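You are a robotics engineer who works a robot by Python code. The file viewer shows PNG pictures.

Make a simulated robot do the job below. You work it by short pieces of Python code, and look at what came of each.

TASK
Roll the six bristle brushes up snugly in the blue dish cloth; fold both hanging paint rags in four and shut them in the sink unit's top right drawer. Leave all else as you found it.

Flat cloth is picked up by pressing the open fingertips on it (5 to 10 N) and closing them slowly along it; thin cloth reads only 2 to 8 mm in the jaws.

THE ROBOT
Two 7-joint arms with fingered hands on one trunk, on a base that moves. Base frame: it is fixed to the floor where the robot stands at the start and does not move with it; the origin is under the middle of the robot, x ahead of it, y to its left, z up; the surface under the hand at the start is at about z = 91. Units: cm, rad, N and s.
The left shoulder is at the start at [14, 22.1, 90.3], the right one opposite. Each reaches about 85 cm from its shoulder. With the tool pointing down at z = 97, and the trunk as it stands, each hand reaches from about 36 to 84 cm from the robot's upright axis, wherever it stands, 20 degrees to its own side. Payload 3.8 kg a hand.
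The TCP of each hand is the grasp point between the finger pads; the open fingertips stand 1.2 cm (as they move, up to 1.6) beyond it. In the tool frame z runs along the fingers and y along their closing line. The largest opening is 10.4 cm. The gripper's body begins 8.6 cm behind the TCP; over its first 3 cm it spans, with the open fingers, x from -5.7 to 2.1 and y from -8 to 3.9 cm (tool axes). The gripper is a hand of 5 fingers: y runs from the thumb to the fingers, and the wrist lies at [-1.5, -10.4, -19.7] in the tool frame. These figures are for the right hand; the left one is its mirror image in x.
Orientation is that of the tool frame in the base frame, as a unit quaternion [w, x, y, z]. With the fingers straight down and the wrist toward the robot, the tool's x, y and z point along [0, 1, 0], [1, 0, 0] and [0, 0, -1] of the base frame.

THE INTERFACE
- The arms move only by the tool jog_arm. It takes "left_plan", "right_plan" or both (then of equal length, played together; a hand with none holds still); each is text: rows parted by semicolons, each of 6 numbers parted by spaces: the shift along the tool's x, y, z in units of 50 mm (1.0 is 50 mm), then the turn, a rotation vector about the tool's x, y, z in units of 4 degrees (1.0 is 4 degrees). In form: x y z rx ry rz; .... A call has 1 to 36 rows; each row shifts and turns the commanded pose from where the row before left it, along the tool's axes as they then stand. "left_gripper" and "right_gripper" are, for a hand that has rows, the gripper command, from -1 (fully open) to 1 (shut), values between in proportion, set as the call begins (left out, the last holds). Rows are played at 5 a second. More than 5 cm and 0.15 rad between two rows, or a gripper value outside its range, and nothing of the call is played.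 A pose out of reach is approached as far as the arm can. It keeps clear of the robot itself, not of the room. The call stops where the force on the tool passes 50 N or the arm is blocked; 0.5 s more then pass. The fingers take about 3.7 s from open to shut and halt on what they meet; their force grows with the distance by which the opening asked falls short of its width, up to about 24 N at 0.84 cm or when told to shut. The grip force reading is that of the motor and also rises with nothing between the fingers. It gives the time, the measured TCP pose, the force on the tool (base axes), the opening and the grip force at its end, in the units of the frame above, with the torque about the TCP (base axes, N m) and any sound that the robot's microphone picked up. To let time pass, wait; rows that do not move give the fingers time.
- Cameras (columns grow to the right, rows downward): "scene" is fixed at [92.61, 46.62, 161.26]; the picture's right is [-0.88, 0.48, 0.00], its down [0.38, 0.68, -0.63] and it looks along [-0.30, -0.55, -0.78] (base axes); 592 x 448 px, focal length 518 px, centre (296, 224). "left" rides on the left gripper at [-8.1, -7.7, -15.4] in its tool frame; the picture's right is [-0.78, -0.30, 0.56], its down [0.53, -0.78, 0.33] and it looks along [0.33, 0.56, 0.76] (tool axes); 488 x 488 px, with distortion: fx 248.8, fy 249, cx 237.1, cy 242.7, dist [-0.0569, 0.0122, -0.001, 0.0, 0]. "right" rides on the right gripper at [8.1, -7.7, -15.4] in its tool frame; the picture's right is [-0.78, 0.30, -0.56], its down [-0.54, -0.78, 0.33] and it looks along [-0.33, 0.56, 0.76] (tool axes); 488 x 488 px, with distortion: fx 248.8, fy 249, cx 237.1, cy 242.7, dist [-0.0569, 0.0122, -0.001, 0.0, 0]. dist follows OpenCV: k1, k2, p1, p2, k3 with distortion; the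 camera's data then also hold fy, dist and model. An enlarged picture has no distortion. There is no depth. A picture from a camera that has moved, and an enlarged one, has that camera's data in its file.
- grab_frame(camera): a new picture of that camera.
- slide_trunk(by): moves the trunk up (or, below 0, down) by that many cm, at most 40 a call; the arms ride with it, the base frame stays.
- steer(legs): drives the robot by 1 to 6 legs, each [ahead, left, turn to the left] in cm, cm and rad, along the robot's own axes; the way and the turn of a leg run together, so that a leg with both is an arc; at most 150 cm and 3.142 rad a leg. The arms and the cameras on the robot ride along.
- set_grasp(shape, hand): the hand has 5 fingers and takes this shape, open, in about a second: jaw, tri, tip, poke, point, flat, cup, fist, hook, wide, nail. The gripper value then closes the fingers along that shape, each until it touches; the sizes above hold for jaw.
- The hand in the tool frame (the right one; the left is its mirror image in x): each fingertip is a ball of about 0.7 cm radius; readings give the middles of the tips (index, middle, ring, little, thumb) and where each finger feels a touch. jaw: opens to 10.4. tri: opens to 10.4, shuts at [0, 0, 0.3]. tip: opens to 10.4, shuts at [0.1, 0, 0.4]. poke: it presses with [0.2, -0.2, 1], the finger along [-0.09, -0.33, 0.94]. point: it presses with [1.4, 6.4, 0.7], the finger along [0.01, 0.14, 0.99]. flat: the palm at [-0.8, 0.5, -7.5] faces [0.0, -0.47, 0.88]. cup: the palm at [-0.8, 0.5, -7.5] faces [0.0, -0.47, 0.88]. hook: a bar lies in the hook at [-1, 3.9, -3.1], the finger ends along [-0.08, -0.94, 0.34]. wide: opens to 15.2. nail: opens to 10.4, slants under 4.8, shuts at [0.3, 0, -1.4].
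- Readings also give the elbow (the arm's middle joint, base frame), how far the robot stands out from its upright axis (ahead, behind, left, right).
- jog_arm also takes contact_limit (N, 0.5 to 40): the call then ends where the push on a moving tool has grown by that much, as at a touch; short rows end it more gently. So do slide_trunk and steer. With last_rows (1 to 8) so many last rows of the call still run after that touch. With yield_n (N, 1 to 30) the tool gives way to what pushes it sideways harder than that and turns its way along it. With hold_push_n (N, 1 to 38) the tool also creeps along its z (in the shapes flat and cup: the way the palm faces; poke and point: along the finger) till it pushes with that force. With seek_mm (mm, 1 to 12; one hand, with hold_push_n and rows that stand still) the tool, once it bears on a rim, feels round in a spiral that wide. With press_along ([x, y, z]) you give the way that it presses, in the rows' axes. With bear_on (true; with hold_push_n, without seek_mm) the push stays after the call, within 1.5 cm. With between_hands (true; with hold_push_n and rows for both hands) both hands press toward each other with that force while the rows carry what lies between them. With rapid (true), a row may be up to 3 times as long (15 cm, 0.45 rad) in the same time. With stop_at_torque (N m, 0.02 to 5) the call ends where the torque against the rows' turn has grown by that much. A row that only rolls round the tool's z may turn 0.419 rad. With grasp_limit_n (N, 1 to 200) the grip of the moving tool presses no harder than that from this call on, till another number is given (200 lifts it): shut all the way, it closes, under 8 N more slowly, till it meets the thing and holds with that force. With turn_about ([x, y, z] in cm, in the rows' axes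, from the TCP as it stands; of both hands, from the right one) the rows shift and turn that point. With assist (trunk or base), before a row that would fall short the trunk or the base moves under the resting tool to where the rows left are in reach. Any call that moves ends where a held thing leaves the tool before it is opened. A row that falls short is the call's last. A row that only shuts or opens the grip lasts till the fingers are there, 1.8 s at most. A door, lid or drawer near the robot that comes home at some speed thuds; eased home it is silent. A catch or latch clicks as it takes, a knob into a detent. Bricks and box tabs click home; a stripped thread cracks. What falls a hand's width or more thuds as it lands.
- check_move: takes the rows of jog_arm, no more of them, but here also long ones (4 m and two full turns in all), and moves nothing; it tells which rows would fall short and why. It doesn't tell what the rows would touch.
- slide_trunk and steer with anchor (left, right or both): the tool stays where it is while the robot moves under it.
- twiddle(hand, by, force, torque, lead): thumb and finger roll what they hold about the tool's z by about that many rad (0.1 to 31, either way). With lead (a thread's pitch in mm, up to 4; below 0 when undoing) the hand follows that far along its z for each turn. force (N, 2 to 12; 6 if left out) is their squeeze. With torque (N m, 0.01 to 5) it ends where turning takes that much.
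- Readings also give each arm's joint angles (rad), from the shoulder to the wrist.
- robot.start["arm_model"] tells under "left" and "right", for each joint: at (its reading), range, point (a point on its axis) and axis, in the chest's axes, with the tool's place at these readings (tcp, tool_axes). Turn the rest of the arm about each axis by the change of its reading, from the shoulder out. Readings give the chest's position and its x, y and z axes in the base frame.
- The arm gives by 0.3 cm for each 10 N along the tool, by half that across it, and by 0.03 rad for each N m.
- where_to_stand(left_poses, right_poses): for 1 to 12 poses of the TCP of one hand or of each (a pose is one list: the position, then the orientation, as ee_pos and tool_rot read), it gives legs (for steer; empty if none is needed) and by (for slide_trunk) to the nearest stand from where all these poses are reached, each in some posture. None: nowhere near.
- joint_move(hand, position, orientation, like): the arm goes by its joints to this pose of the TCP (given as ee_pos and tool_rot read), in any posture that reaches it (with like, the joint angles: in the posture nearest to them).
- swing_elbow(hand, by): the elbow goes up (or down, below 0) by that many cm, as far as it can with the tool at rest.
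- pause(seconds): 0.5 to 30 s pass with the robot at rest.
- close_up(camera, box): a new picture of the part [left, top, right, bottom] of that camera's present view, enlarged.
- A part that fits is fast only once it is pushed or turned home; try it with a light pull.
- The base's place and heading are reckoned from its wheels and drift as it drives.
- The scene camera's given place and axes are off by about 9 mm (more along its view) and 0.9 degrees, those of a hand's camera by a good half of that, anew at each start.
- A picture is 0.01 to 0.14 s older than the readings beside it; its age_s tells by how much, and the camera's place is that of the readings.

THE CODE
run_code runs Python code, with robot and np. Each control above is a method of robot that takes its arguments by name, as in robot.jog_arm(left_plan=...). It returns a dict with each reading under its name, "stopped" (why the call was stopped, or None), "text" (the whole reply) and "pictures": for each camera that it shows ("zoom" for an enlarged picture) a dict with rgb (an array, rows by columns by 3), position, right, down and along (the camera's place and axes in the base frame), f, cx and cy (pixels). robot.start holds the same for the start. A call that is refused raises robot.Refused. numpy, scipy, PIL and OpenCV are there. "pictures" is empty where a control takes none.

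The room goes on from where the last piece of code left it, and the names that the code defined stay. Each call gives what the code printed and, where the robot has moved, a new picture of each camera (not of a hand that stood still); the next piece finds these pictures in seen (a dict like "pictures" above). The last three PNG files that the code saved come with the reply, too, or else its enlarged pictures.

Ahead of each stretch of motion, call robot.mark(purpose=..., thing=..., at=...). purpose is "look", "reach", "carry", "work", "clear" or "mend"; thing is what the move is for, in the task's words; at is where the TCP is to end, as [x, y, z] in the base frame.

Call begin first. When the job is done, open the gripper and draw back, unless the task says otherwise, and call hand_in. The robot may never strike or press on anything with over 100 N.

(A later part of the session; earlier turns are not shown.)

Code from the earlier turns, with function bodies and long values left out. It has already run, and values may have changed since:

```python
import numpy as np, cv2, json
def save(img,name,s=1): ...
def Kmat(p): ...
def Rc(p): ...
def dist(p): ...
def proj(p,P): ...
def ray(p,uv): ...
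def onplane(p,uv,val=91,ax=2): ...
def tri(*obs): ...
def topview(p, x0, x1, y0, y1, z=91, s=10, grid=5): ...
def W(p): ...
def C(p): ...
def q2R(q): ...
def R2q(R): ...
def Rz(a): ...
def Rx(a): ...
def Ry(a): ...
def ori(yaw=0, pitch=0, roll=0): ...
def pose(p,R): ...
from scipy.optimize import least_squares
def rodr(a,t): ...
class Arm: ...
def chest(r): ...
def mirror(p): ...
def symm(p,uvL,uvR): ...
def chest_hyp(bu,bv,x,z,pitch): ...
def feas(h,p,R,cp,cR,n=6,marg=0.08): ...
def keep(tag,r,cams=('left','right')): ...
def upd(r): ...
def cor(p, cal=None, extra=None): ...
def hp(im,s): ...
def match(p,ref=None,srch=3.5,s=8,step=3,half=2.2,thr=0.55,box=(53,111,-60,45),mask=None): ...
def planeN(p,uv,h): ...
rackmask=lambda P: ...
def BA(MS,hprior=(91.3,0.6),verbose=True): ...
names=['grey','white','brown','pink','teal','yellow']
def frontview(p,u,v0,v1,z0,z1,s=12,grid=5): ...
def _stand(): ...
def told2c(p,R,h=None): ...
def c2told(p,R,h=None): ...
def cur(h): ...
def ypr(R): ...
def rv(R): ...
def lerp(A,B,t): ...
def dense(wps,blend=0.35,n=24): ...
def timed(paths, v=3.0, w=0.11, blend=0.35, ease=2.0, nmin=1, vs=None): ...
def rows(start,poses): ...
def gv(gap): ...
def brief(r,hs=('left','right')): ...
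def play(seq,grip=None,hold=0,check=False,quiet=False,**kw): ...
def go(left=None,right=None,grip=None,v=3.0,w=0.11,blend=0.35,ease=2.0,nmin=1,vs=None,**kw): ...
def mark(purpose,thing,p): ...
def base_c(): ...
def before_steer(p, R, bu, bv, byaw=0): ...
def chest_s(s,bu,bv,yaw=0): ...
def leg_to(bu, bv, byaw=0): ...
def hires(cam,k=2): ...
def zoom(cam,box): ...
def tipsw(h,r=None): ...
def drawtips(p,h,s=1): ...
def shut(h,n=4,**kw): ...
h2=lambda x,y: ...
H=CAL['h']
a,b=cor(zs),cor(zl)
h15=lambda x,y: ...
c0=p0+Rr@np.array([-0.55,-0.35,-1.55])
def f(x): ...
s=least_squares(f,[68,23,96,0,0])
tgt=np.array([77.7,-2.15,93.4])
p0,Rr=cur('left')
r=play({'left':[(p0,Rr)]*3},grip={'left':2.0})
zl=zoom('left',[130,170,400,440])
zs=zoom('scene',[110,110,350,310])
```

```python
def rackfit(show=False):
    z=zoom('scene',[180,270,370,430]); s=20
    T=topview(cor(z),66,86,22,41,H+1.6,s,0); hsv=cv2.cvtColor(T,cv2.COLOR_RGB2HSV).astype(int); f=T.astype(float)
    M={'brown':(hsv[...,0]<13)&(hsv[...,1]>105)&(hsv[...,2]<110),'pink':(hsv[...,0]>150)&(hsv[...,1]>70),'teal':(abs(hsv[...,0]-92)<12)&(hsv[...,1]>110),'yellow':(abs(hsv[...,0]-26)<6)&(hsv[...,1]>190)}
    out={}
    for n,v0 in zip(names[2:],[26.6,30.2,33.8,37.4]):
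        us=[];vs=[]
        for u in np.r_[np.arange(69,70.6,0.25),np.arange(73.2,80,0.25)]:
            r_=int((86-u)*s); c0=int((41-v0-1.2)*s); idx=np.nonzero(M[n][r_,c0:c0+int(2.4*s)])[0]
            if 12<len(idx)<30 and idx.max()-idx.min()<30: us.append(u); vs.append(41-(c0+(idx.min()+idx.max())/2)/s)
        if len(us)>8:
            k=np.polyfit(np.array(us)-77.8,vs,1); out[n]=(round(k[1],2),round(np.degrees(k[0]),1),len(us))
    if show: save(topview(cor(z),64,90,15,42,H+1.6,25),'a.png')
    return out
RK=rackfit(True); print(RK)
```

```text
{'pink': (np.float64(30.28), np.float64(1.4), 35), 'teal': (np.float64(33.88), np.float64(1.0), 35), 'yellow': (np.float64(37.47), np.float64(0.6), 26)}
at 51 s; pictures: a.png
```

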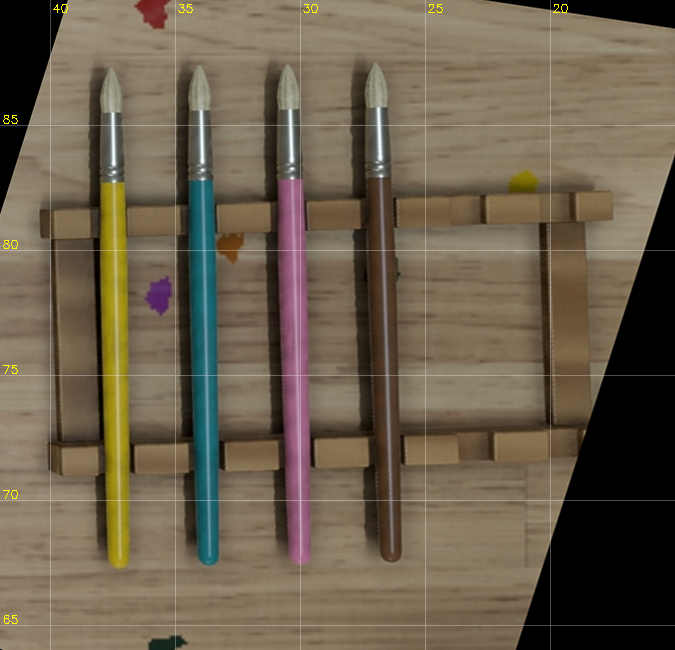

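```python
def pick(name,vv,yaw,u=77.7,z=92.3):
    p0,Rr=cur('left'); g=np.array([u,vv,z]); Rg=ori(-90+yaw)
    mark('reach',name+' bristle brush',g)
    r=go(left=[(np.r_[p0[:2],96.8],Rr),(g+[0,0,5.2],Rg),(g+[0,0,2.0],Rg),(g,Rg)],v=3.0,w=0.13,vs=[2,3.2,1.6,0.7],blend=0.3,hold=1,grip={'left':2.0})
    if r['stopped'] or abs(r['left_contact_force'][2])>3: return r
    r=shut('left',grasp_limit_n=4)
    mark('carry',name+' bristle brush',[75,-1.5,92.5])
    r=go(left=[(g+[0,0,2.6],Rg)],v=0.7,ease=1); print(r['left_fingertips'])
    return r
r=pick('brown',26.8,1.8)
zl=zoom('left',[130,170,400,440]); save(zl['rgb'],'b.png',1.5)
zs=zoom('scene',[150,150,370,400]); save(zs['rgb'],'a.png',1.5)
```

```text
stopped: None t 55.7
  left uvz [77.59 26.82 92.35] ypr [-87.6   0.1   0.1] F [ 1.2 -0.4  0.6] gap 2.11 grip 0.1 q [ 1.13  0.84 -0.93  1.2   1.79 -1.47 -1.31]
   > left joints allow a turn about the tool's z of: [1.571, -4.189]
stopped: None t 57.6
  left uvz [77.61 26.83 92.32] ypr [-87.6   0.1   0.1] F [ 1.1 -0.5  0.6] gap 0.0 grip 4.2 q [ 1.13  0.84 -0.93  1.2   1.79 -1.46 -1.31]
   > left_mean force: [0.97, -0.6, 0.56]
   > right_mean force: [0.11, -0.26, -0.06]
   > left joints allow a turn about the tool's z of: [1.571, -4.189]
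[[-0.78, 0.64, 0.4], [0.92, 0.36, 0.37], [2.44, -0.69, -6.0], [3.6, -0.74, -6.55], [0.0, -0.5, 0.28]]
stopped: None t 58.9
  left uvz [77.63 26.83 94.9 ] ypr [-88.6   0.   -0.2] F [ 1.1 -0.3  0.4] gap 0.0 grip 3.7 q [ 1.2   0.85 -0.96  1.21  1.82 -1.51 -1.29]
   > left joints allow a turn about the tool's z of: [1.571, -4.189]
[[-0.81, 0.5, 0.37], [0.92, 0.36, 0.37], [2.53, -0.46, -6.28], [3.6, -0.67, -6.84], [0.04, -0.39, 0.3]]
at 59 s; pictures: scene, left, b.png, a.png
```

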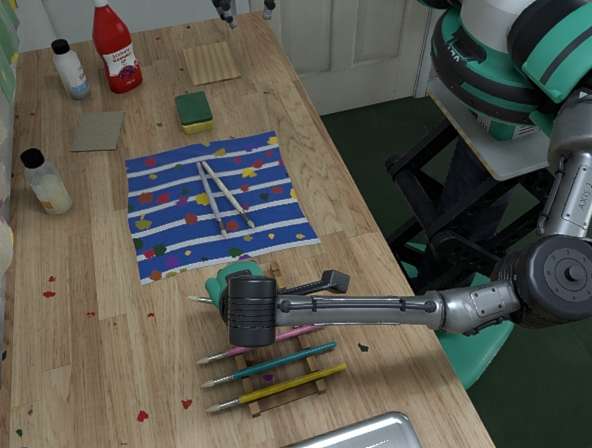

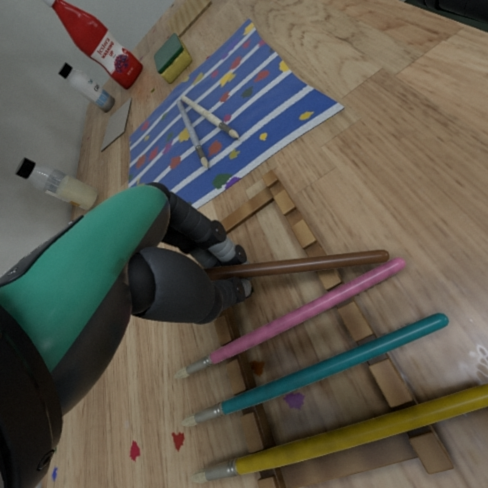

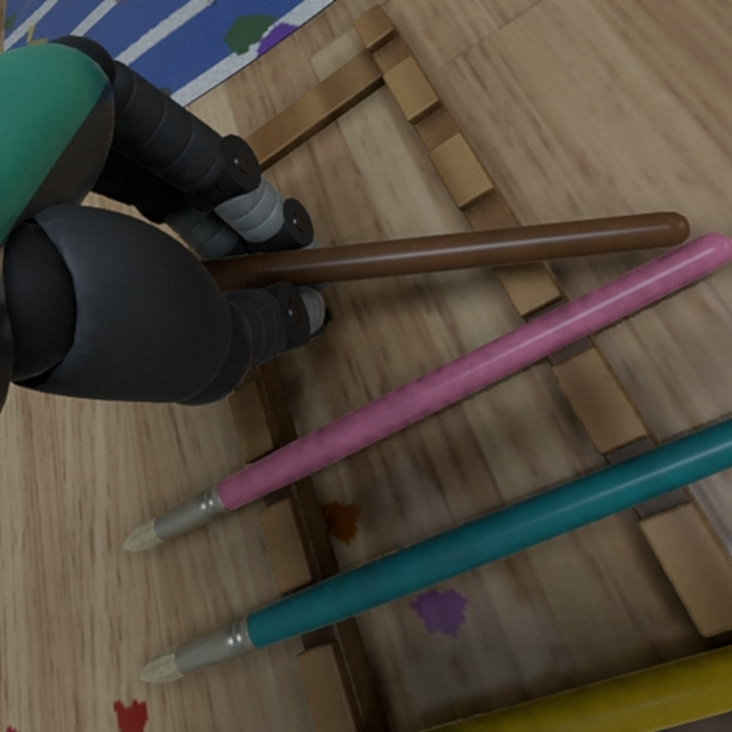

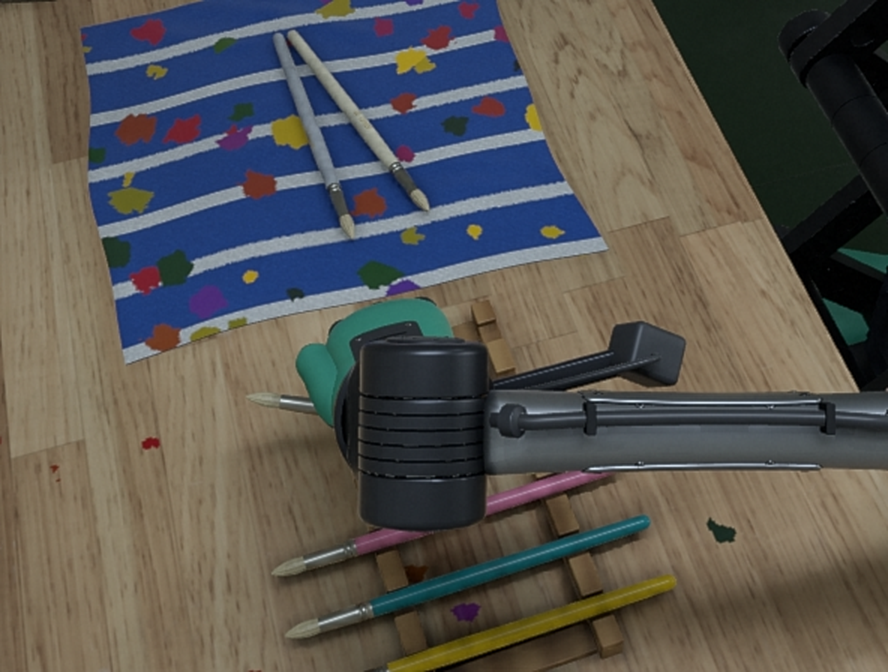

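```python
def fitbrush(obs,lines=(),x0=(68,27,95,0,0)):
    # obs: (picture, s along brush from handle-end centre, pixel); lines: (picture, pixel on axis)
    def ax(x): return x[:3],np.array([np.cos(x[3])*np.cos(x[4]),np.sin(x[3])*np.cos(x[4]),np.sin(x[4])])
    def f(x):
        e,d=ax(x); o=[proj(p,e+s*d)-uv for p,s,uv in obs]
        for p,uv in lines:
            n=np.cross(ray(p,uv),d); n/=np.linalg.norm(n); o.append([(e-p['position'])@n*30])
        return np.concatenate(o)
    s=least_squares(f,x0); e,d=ax(s.x); print('end',e.round(2),'yaw,pitch',np.degrees(s.x[3:]).round(1),'res',s.fun.round(1)); return e,d
a,b=cor(zs),cor(zl); p0,Rr=cur('left')
e,d=fitbrush([(b,0,h15(674,228)),(a,19.55,h15(247,398))],[(b,h15(230,272)),(a,h15(310,406))])
s=-(Rr.T@(e-p0))[0]/(Rr.T@d)[0]; print(s,Rr.T@(e+s*d-p0),Rr.T@d)
```

```text
end [68.48 30.17 95.57] yaw,pitch [-21.7   8. ] res [ 0.  -0.  -0.1 -0.2  0.  -0.1]
9.959239409377512 [-1.54197421e-15  3.11706105e-01 -2.06349723e+00] [ 0.91030117  0.38830254 -0.14343264]
at 59 s; pictures: none, as the robot has not moved
```

```python
def carry(u_down,u_end,vv=-0.7,yaw=3,z=92.5):
    p0,Rr=cur('left'); Rp=ori(yaw)
    r=go(left=[(p0+[0,-1.5,1.8],ori(-84)),([u_down,vv+2.5,96.5],ori(yaw-6)),([u_down,vv,z],Rp),([u_end,vv,z],Rp)],v=2.0,w=0.10,ease=3,vs=[1.5,2.2,1.3,0.45],blend=0.3)
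    return r
r=carry(73.5,75.3)
zl=zoom('left',[130,170,400,440]); save(zl['rgb'],'b.png',1.5)
zs=zoom('scene',[110,110,350,310]); save(zs['rgb'],'a.png',1.5)
```

```text
stopped: None t 64.3
  left uvz [75.4  -0.72 92.51] ypr [ 3.2 -0.   0. ] F [-0.3 -0.2 -0.5] gap 0.0 grip 4.4 q [ 1.18  0.38 -1.26  1.74  0.52 -1.56  1.26]
   > left joints allow a turn about the tool's z of: [2.618, -1.92]
at 64 s; pictures: scene, left, b.png, a.png
```

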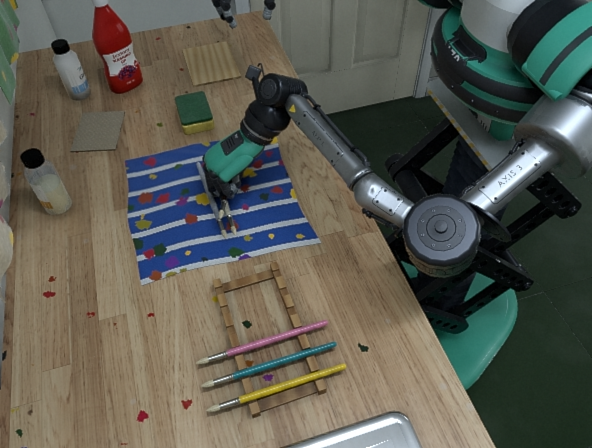

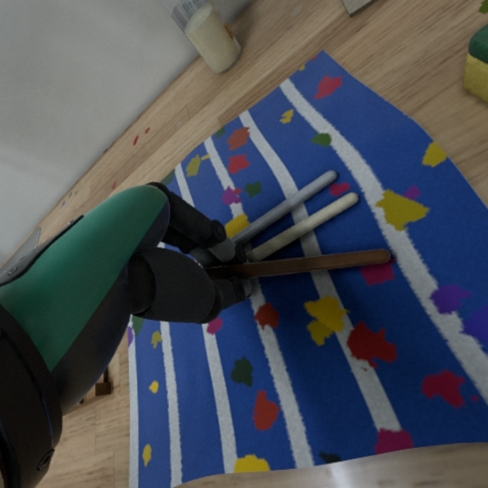

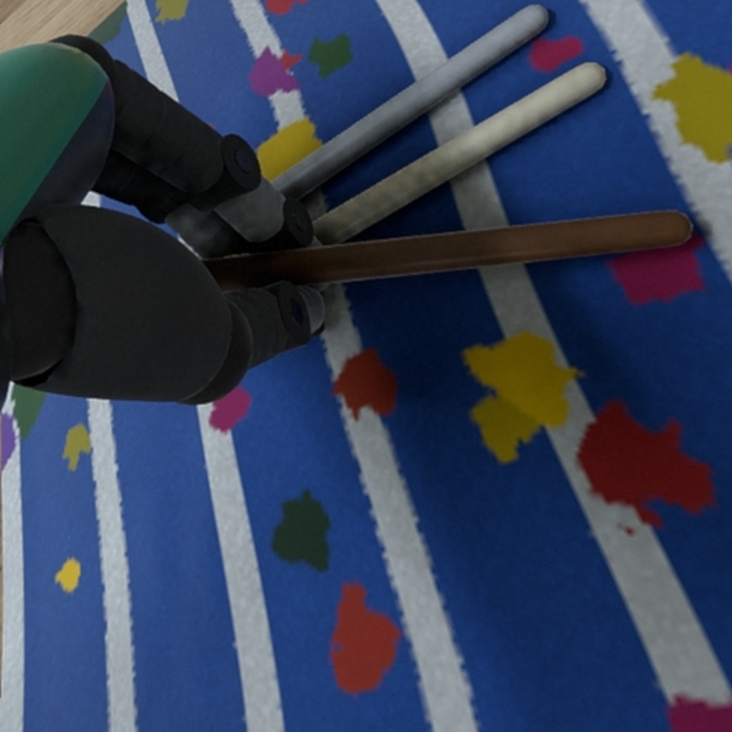

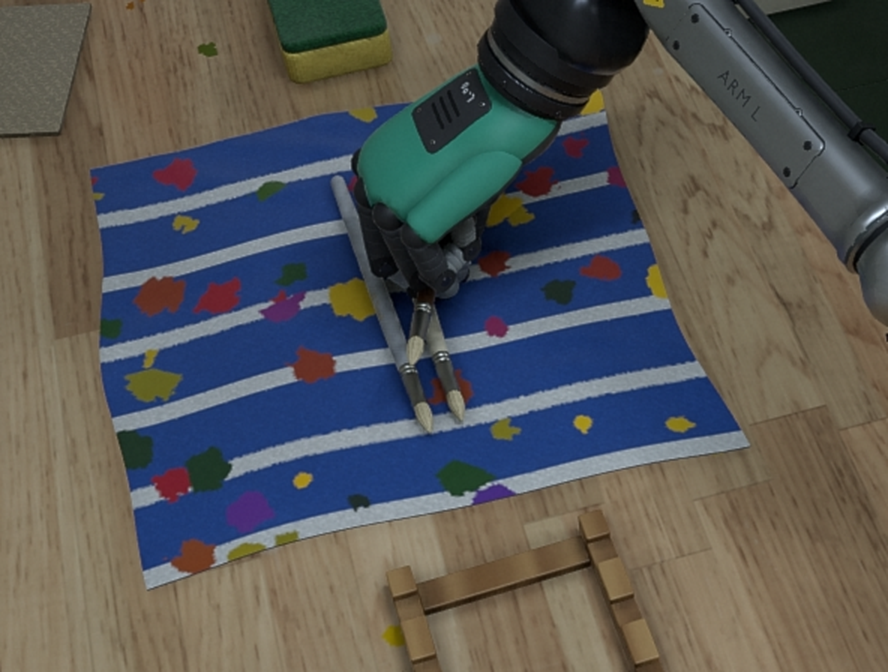

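```python
def release(name):
    p0,Rr=cur('left'); mark('clear',name+' bristle brush',p0)
    r=play({'left':[(p0,Rr)]*2},grip={'left':0.6},quiet=True); print(r['left_fingertips'])
    r=play({'left':[(p0,Rr)]*2},grip={'left':1.6}); print(r['left_fingertips']); return r
r=release('brown')
zl=zoom('left',[130,150,400,420]); save(zl['rgb'],'b.png',1.5)
zs=zoom('scene',[110,110,350,310]); save(topview(cor(zs),60,96,-18,18,91.7,20),'c.png')
```

```text
[[-0.93, 1.03, 0.48], [0.89, 1.03, 0.34], [2.51, -0.66, -5.41], [3.74, -0.83, -6.21], [0.0, -1.11, 0.24]]
stopped: None t 66.5
  left uvz [75.39 -0.71 92.49] ypr [ 3.2 -0.   0. ] F [-0.   0.2  0.1] gap 1.42 grip 0.0 q [ 1.18  0.38 -1.26  1.74  0.52 -1.56  1.26]
   > left_touch: [-, [0.89, 2.63, 0.49], -, -, -]
   > left joints allow a turn about the tool's z of: [2.618, -1.92]
[[-0.94, 1.53, 0.38], [0.92, 1.47, 0.34], [2.51, -0.66, -5.41], [3.74, -0.83, -6.21], [0.0, -1.63, 0.31]]
at 67 s; pictures: scene, left, b.png, c.png
```

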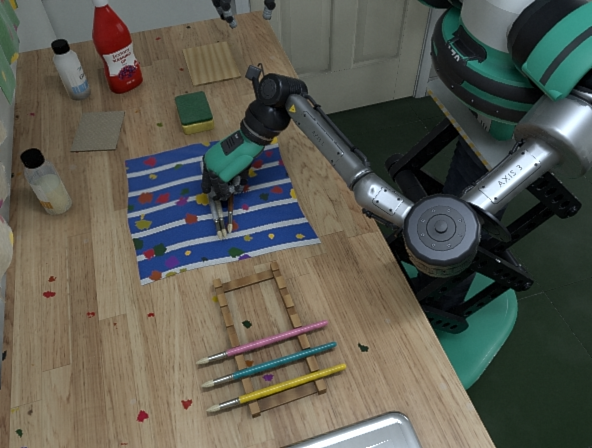

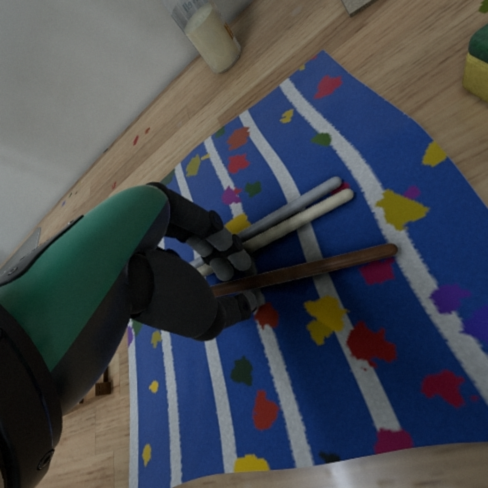

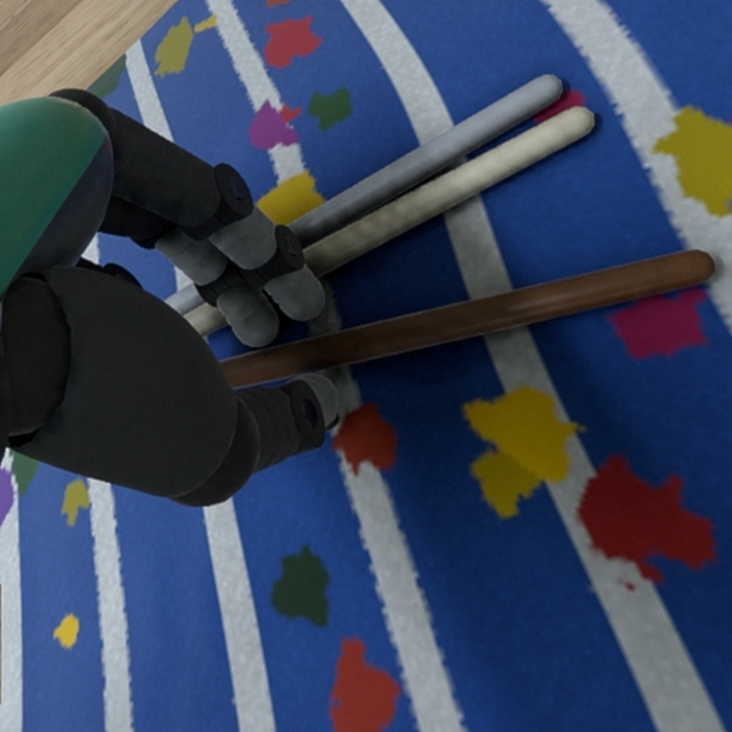

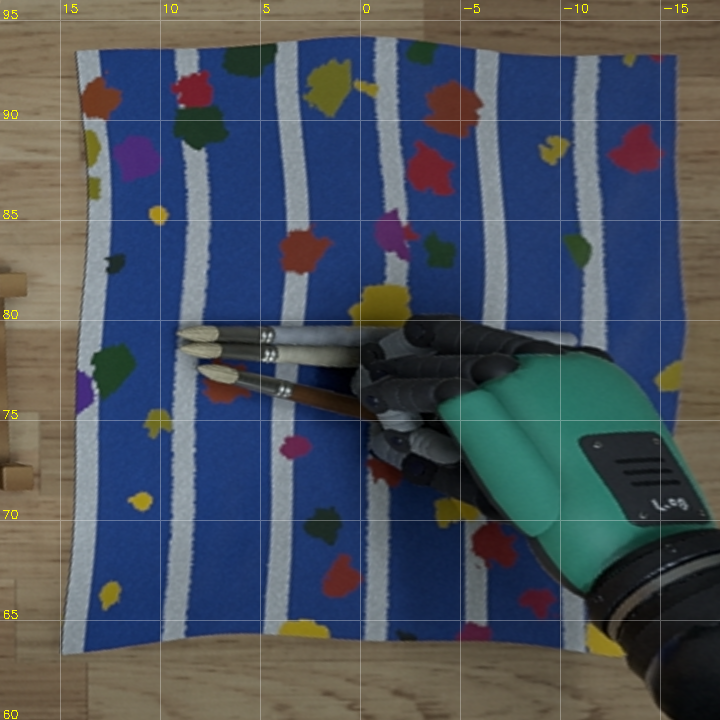

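```python
r=pick('pink',30.36,1.4,u=77.5)
zl=zoom('left',[130,170,400,440]); save(zl['rgb'],'b.png',1.5)
zs=zoom('scene',[150,150,370,400]); save(zs['rgb'],'a.png',1.5)
```

```text
stopped: None t 71.0
  left uvz [77.55 30.33 92.34] ypr [-88.6  -0.3  -0.1] F [ 1.5 -0.6  0.7] gap 1.8 grip 0.1 q [ 1.17  0.87 -0.97  1.12  1.83 -1.51 -1.41]
   > left joints allow a turn about the tool's z of: [1.047, -4.189]
stopped: None t 73.0
  left uvz [77.56 30.34 92.35] ypr [-88.6  -0.3  -0.1] F [ 1.1 -0.3  0.6] gap 0.0 grip 4.4 q [ 1.17  0.87 -0.97  1.12  1.83 -1.51 -1.41]
   > left_mean force: [1.12, -0.6, 0.68]
   > left_touch: [[-0.84, 0.29, -1.24], -, -, -, -]
   > right_mean force: [0.11, -0.17, -0.18]
   > left joints allow a turn about the tool's z of: [1.047, -4.189]
[[-0.98, 0.31, 0.44], [0.93, 0.51, 0.28], [2.56, -0.59, -6.2], [3.69, -0.71, -6.71], [0.01, -0.59, 0.27]]
stopped: None t 74.5
  left uvz [77.44 30.42 94.96] ypr [-88.6   0.1   0.2] F [ 1.3 -0.5  0.4] gap 0.0 grip 3.6 q [ 1.19  0.89 -0.95  1.15  1.84 -1.54 -1.37]
   > left joints allow a turn about the tool's z of: [1.571, -4.189]
[[-0.98, 0.31, 0.44], [0.93, 0.51, 0.28], [2.56, -0.59, -6.2], [3.69, -0.71, -6.71], [0.01, -0.59, 0.27]]
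at 74 s; pictures: scene, left, b.png, a.png
```

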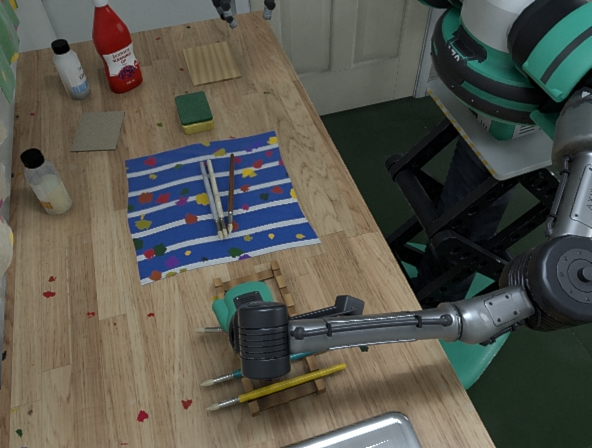

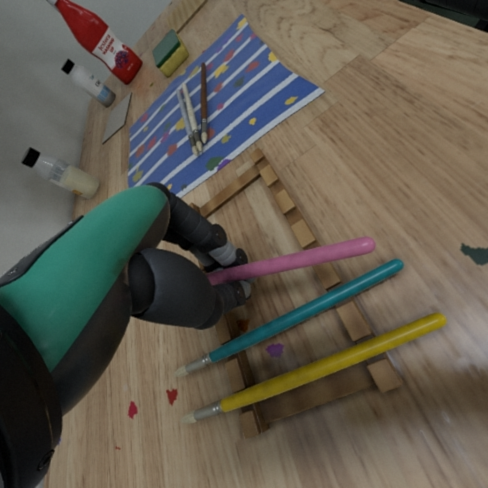

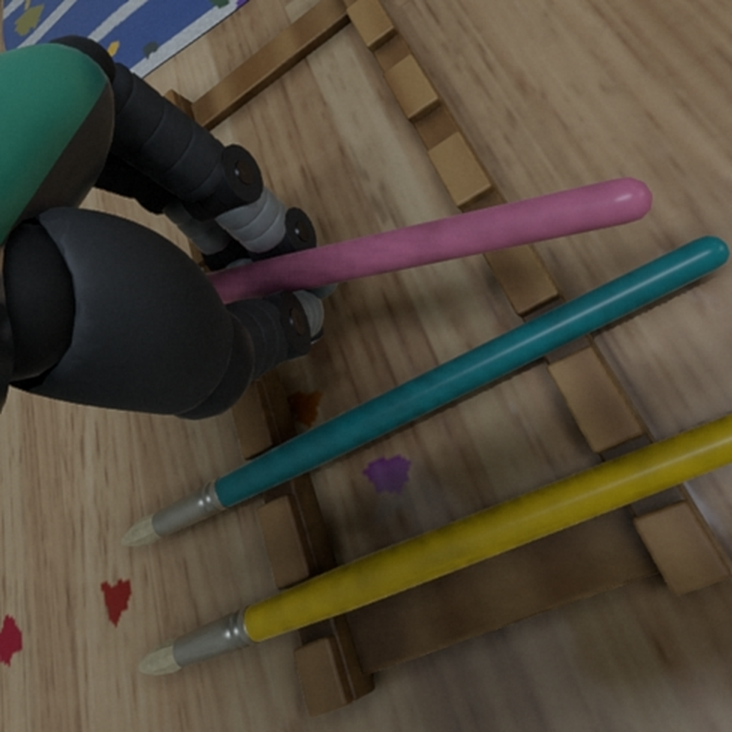

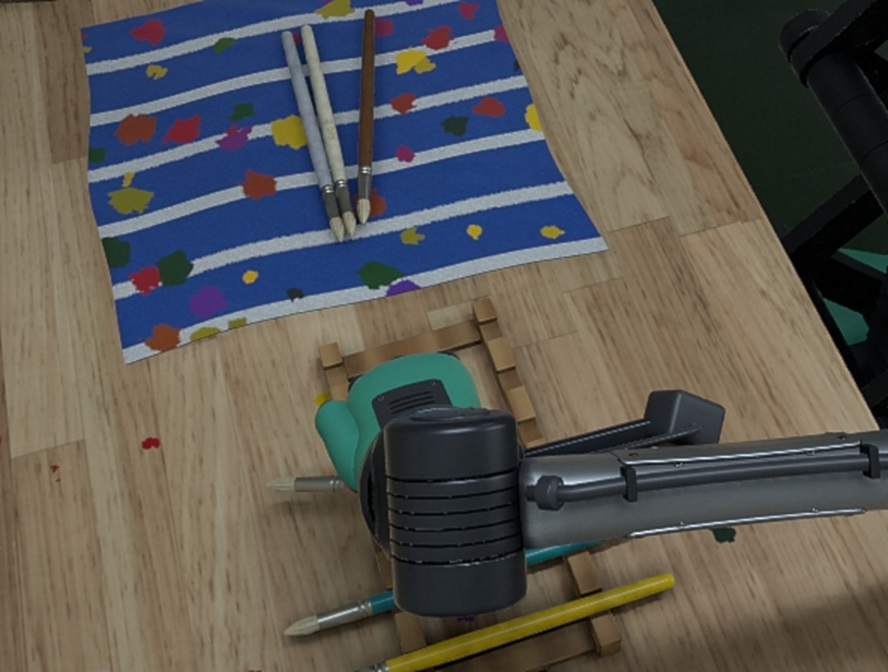

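```python
a,b=cor(zs),cor(zl); p0,Rr=cur('left')
e,d=fitbrush([(b,0,h15(631,199)),(a,19.55,h15(266,484))],[(b,h15(230,286)),(a,h15(340,484))],x0=(68,33,97,-0.3,0))
s=-(Rr.T@(e-p0))[0]/(Rr.T@d)[0]; print(s,Rr.T@(e+s*d-p0),Rr.T@d,'tip z',(e+19.55*d)[2])
if (e+19.55*d)[2]>93.6 and e[2]>93.6:
    r=carry(72.8,74.1,vv=-1.0,yaw=7)
zl=zoom('left',[130,150,400,420]); save(zl['rgb'],'b.png',1.5)
zs=zoom('scene',[110,110,350,310]); save(zs['rgb'],'a.png',1.5)
```

```text
end [68.86 34.18 99.41] yaw,pitch [-22.4 -11.2] res [ 0.   0.1 -0.1  0.8  0.2  0.3]
9.441811956393439 [-3.17399037e-15 -2.23416096e-01 -2.62088364e+00] [0.89712215 0.39491693 0.19802139] tip z 95.62315930905571
stopped: None t 79.8
  left uvz [74.18 -1.   92.42] ypr [ 7.1 -0.1 -0.3] F [-0.2 -0.2 -0.5] gap 0.0 grip 4.1 q [ 1.17  0.36 -1.28  1.77  0.5  -1.62  1.35]
   > left joints allow a turn about the tool's z of: [2.967, -2.094]
at 80 s; pictures: scene, left, b.png, a.png
```

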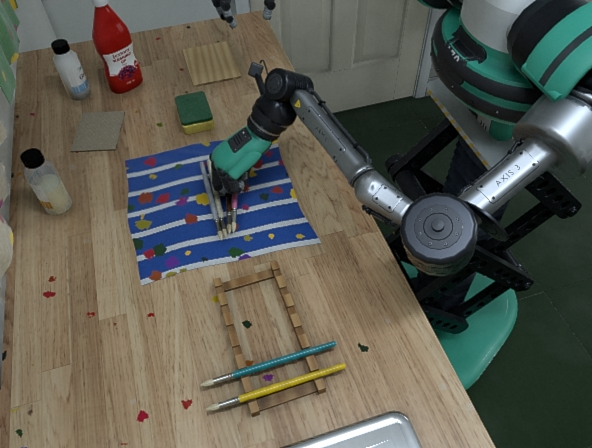

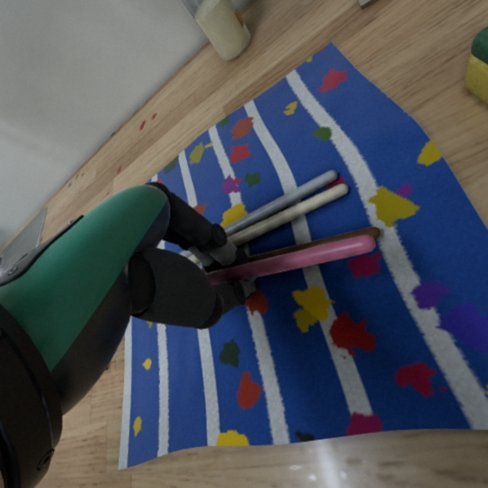

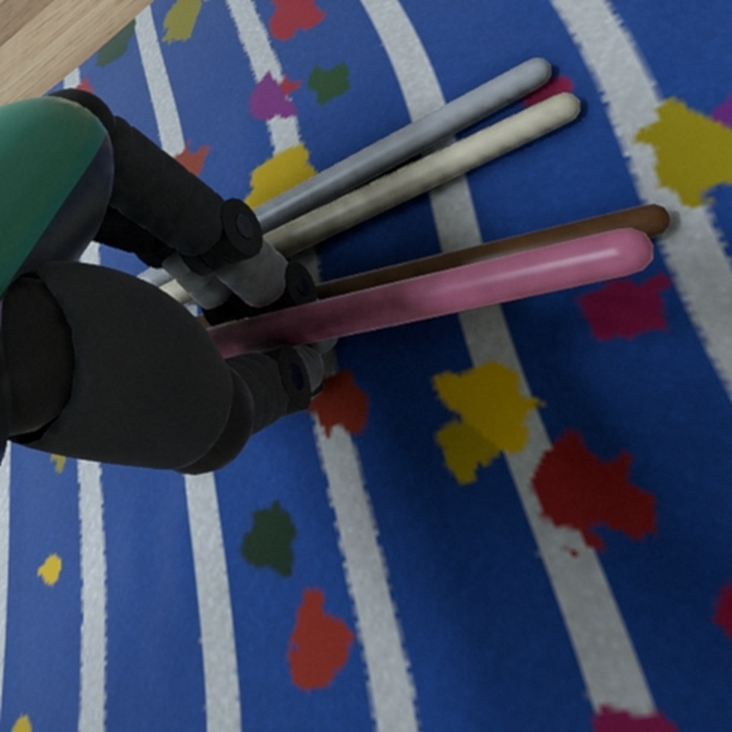

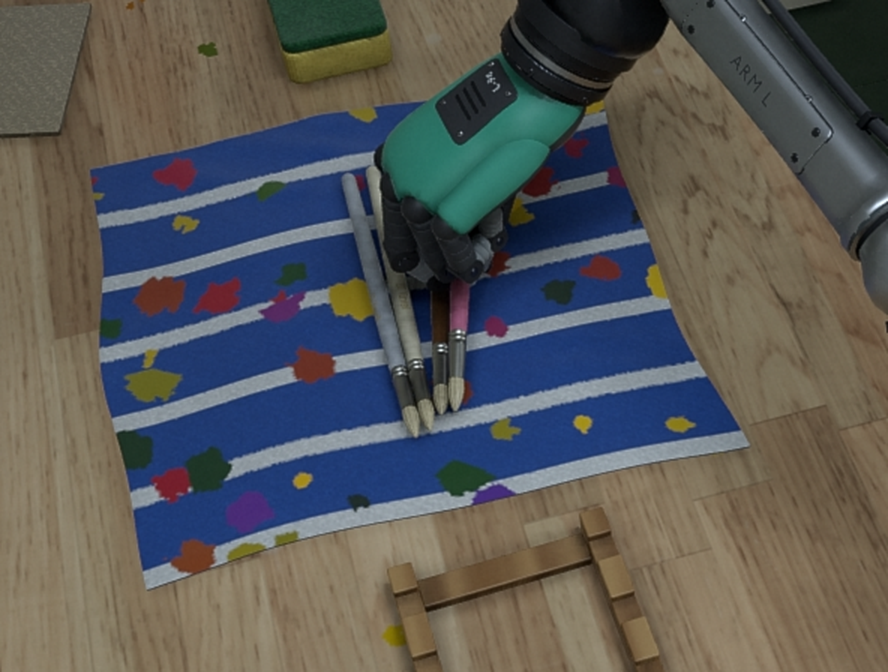

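```python
r=release('pink')
r=pick('teal',33.96,1.0,u=77.55)
zl=zoom('left',[130,170,400,440]); save(zl['rgb'],'b.png',1.5)
zs=zoom('scene',[150,150,370,400]); save(zs['rgb'],'a.png',1.5)
save(topview(cor(zoom('scene',[110,110,350,310])),60,96,-18,18,91.7,20),'c.png')
```

```text
[[-0.79, 0.98, 0.4], [0.92, 1.0, 0.38], [2.4, -0.7, -5.56], [3.56, -0.79, -6.08], [-0.01, -1.11, 0.33]]
stopped: None t 82.1
  left uvz [74.16 -1.01 92.46] ypr [ 7.1  0.  -0.3] F [-0.2  0.1 -0.1] gap 1.56 grip 0.1 q [ 1.17  0.36 -1.28  1.77  0.5  -1.62  1.35]
   > left joints allow a turn about the tool's z of: [2.967, -2.094]
[[-0.94, 1.5, 0.41], [0.93, 1.52, 0.41], [2.4, -0.7, -5.56], [3.56, -0.79, -6.08], [-0.02, -1.62, 0.27]]
stopped: None t 86.8
  left uvz [77.5  33.93 92.5 ] ypr [-89.1  -0.4  -0.2] F [ 1.4 -0.8  0.6] gap 1.97 grip 0.1 q [ 1.18  0.88 -0.96  1.02  1.83 -1.57 -1.5 ]
   > left joints allow a turn about the tool's z of: [0.698, -4.538]
stopped: None t 88.7
  left uvz [77.51 33.91 92.49] ypr [-89.1  -0.4  -0.2] F [ 1.3 -0.9  0.4] gap 0.0 grip 3.7 q [ 1.18  0.88 -0.96  1.02  1.83 -1.57 -1.5 ]
   > left_mean force: [1.06, -0.86, 0.52]
   > left_touch: [[-0.9, 0.21, -1.17], -, -, -, [0.06, -0.5, -0.6]]
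   > right_mean force: [0.11, -0.26, -0.06]
   > left joints allow a turn about the tool's z of: [0.698, -4.538]
[[-0.9, 0.35, 0.44], [0.78, 0.24, 0.42], [2.52, -0.65, -6.14], [3.58, -0.72, -6.67], [0.04, -0.69, 0.32]]
stopped: None t 90.0
  left uvz [77.6  33.95 94.83] ypr [-89.1   0.1  -0.3] F [ 1.  -0.5  0.3] gap 0.0 grip 4.5 q [ 1.22  0.88 -0.94  1.02  1.84 -1.61 -1.47]
   > left_touch: [[-0.76, 0.01, -1.38], -, -, -, [-0.3, -0.67, -1.56]]
   > left joints allow a turn about the tool's z of: [0.698, -4.538]
[[-0.86, 0.14, 0.39], [0.78, 0.24, 0.42], [2.53, -0.58, -6.23], [3.51, -0.62, -6.78], [0.04, -0.69, 0.32]]
at 90 s; pictures: scene, left, b.png, a.png, c.png
```

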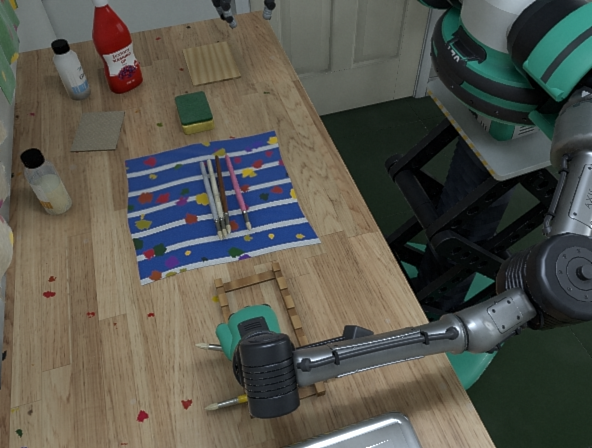

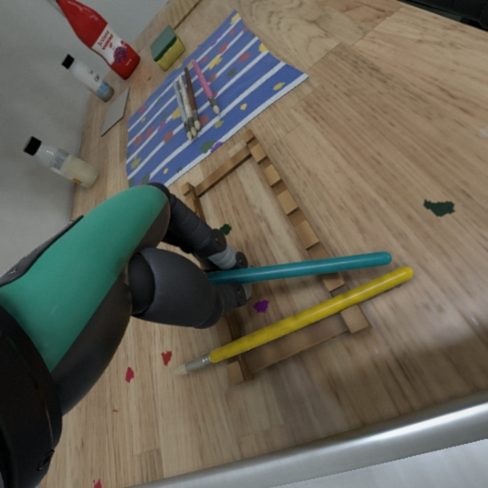

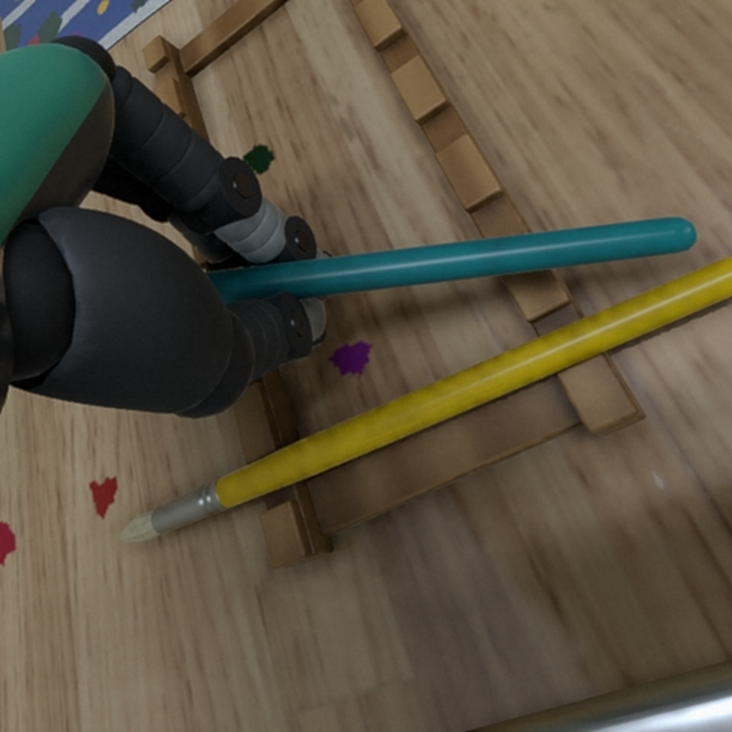

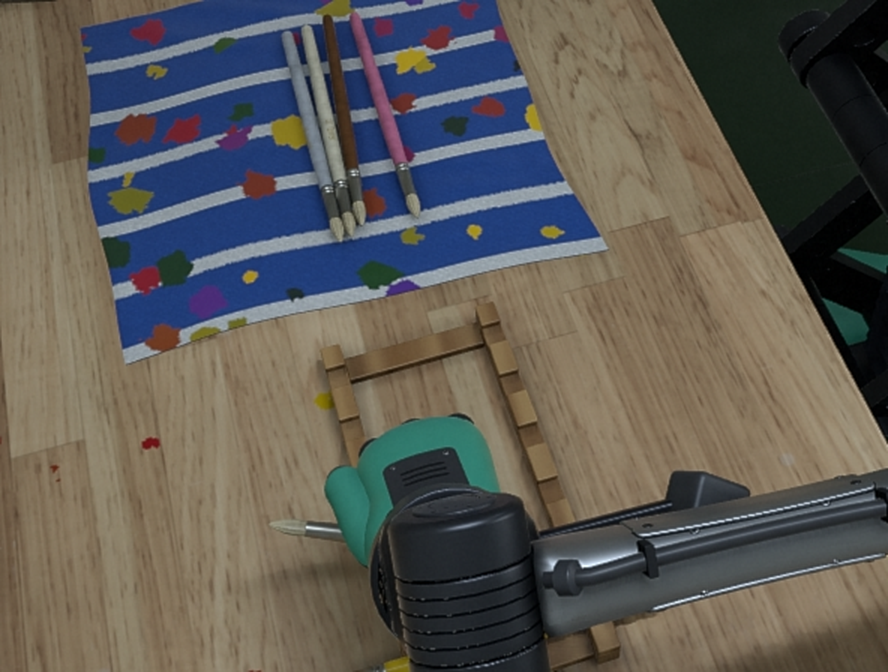

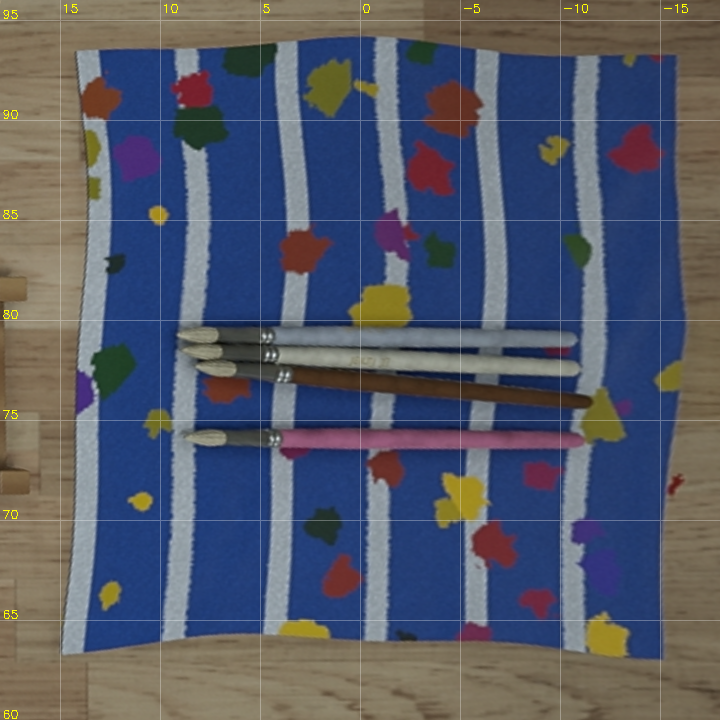

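```python
r=carry(71.7,73.25,vv=-0.9,yaw=9)
print(rackfit())
if not r['stopped']:
    r=release('teal')
zl=zoom('left',[130,150,400,420]); save(zl['rgb'],'b.png',1.5)
save(topview(cor(zoom('scene',[110,110,350,310])),60,96,-18,18,91.7,20),'c.png')
RK=rackfit(True); print(RK)
```

```text
stopped: None t 95.6
  left uvz [73.36 -0.85 92.57] ypr [8.9 0.3 0. ] F [-0.2 -0.1 -0.2] gap 0.0 grip 4.2 q [ 1.18  0.37 -1.29  1.8   0.5  -1.66  1.39]
   > left_touch: [[-0.69, 0.24, -1.34], -, -, -, [-0.3, -0.7, -1.6]]
   > left joints allow a turn about the tool's z of: [3.316, -1.92]
{'yellow': (np.float64(37.64), np.float64(-2.1), 27)}
[[-0.9, 1.0, 0.39], [0.84, 1.0, 0.4], [2.42, -0.68, -5.58], [3.72, -0.7, -6.45], [-0.03, -1.09, 0.34]]
stopped: None t 98.1
  left uvz [73.36 -0.88 92.55] ypr [ 8.9  0.3 -0.2] F [-0.3 -0.3 -0.2] gap 1.44 grip 0.0 q [ 1.18  0.37 -1.29  1.8   0.49 -1.66  1.39]
   > left joints allow a turn about the tool's z of: [3.316, -1.92]
[[-0.87, 1.46, 0.32], [0.94, 1.5, 0.48], [2.48, -0.7, -5.48], [3.59, -0.74, -6.25], [0.04, -1.59, 0.33]]
{'yellow': (np.float64(37.64), np.float64(-2.2), 27)}
at 98 s; pictures: scene, left, b.png, c.png, a.png
```

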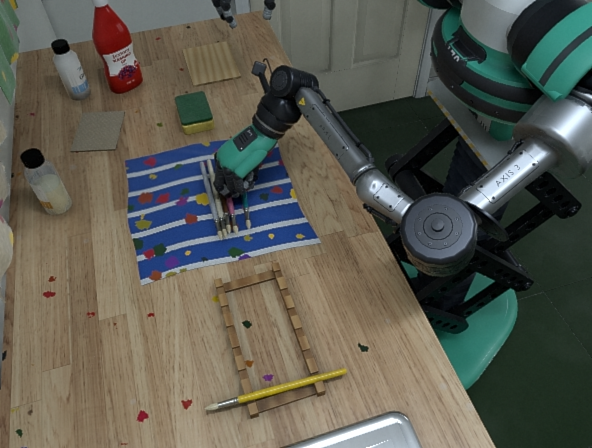

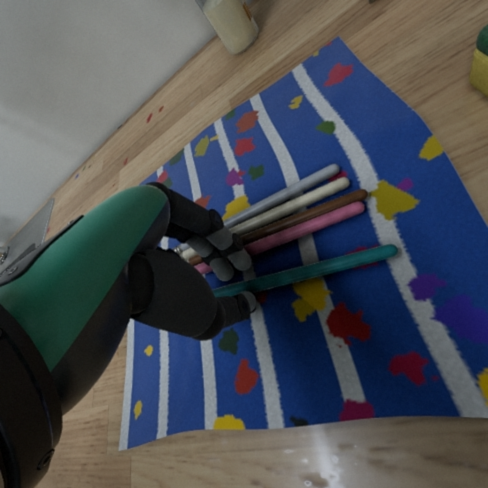

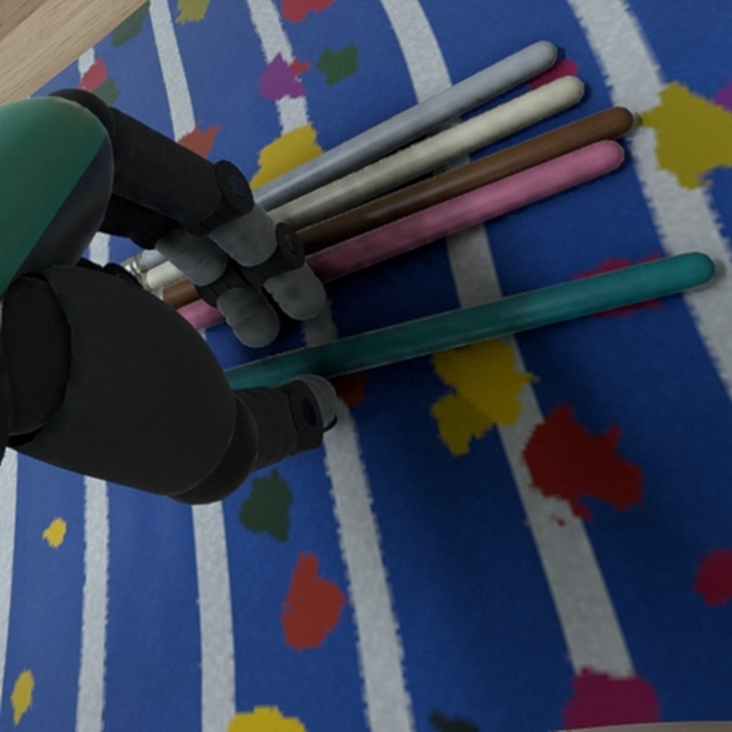

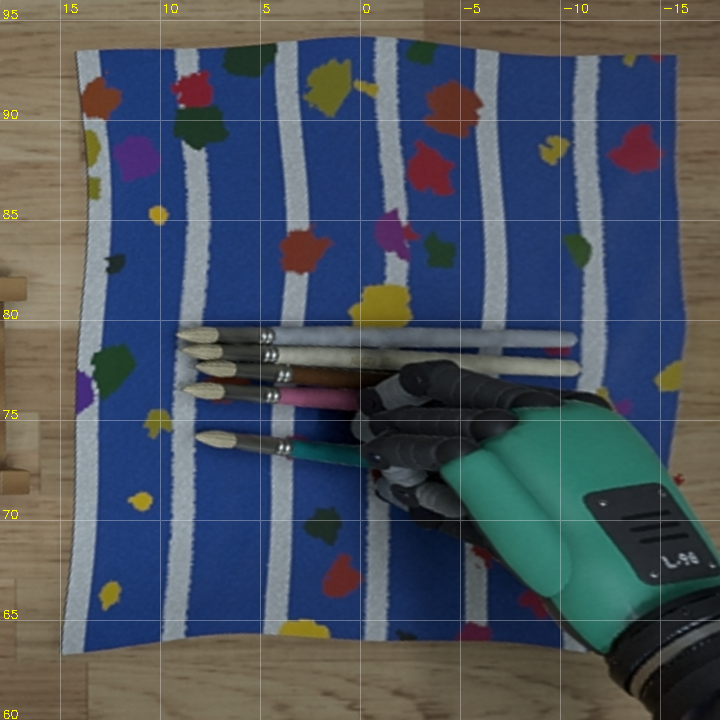

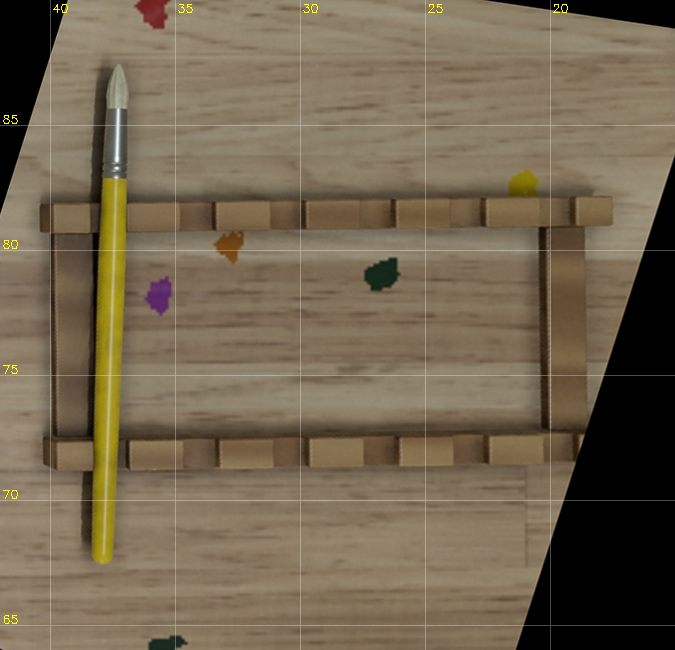

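```python
r=pick('yellow',37.72,-2.2,u=77.5,z=92.55)
zl=zoom('left',[130,170,400,440]); save(zl['rgb'],'b.png',1.5)
zs=zoom('scene',[150,150,390,430]); save(zs['rgb'],'a.png',1.5)
save(topview(cor(zoom('scene',[110,110,350,310])),60,96,-18,18,91.7,20),'c.png')
```

```text
stopped: None t 103.4
  left uvz [77.32 37.84 92.7 ] ypr [-92.2  -0.4   0.1] F [ 1.2 -0.8  1.1] gap 1.87 grip 0.0 q [ 1.23  0.85 -0.94  0.86  1.8  -1.67 -1.66]
   > left_touch: [-, -, -, -, [0.02, -1.7, 1.18]]
   > left joints allow a turn about the tool's z of: [0.524, -4.538]
stopped: None t 109.3
  left uvz [77.37 37.82 92.66] ypr [-92.2  -0.5  -0.1] F [ 1.2 -1.   0.7] gap 0.74 grip 3.9 q [ 1.23  0.85 -0.94  0.86  1.8  -1.67 -1.66]
   > left_mean force: [1.17, -0.89, 0.6]
   > left_touch: [[-0.89, 0.45, 0.26], [0.92, 0.22, 0.12], -, -, [0.48, -1.62, 1.1]]
   > right_mean force: [-0.02, -0.23, 0.12]
   > left joints allow a turn about the tool's z of: [0.524, -4.538]
[[-0.77, 0.88, 0.34], [0.92, 0.92, 0.36], [2.49, -0.57, -6.15], [3.7, -0.57, -6.87], [0.04, -1.47, 0.3]]
stopped: None t 110.8
  left uvz [77.47 37.72 95.16] ypr [-92.1   0.   -0.1] F [ 1.3 -0.5 -0.5] gap 0.7 grip 3.3 q [ 1.28  0.87 -0.98  0.87  1.84 -1.7  -1.62]
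   > left_touch: [[-0.8, 0.38, 0.28], [0.87, 0.41, 0.3], -, -, [0.58, -1.78, 1.11]]
   > left joints allow a turn about the tool's z of: [0.524, -4.538]
[[-0.77, 0.88, 0.34], [0.92, 0.92, 0.36], [2.49, -0.57, -6.15], [3.7, -0.57, -6.87], [0.02, -1.56, 0.27]]
at 112 s; pictures: scene, left, b.png, a.png, c.png
```

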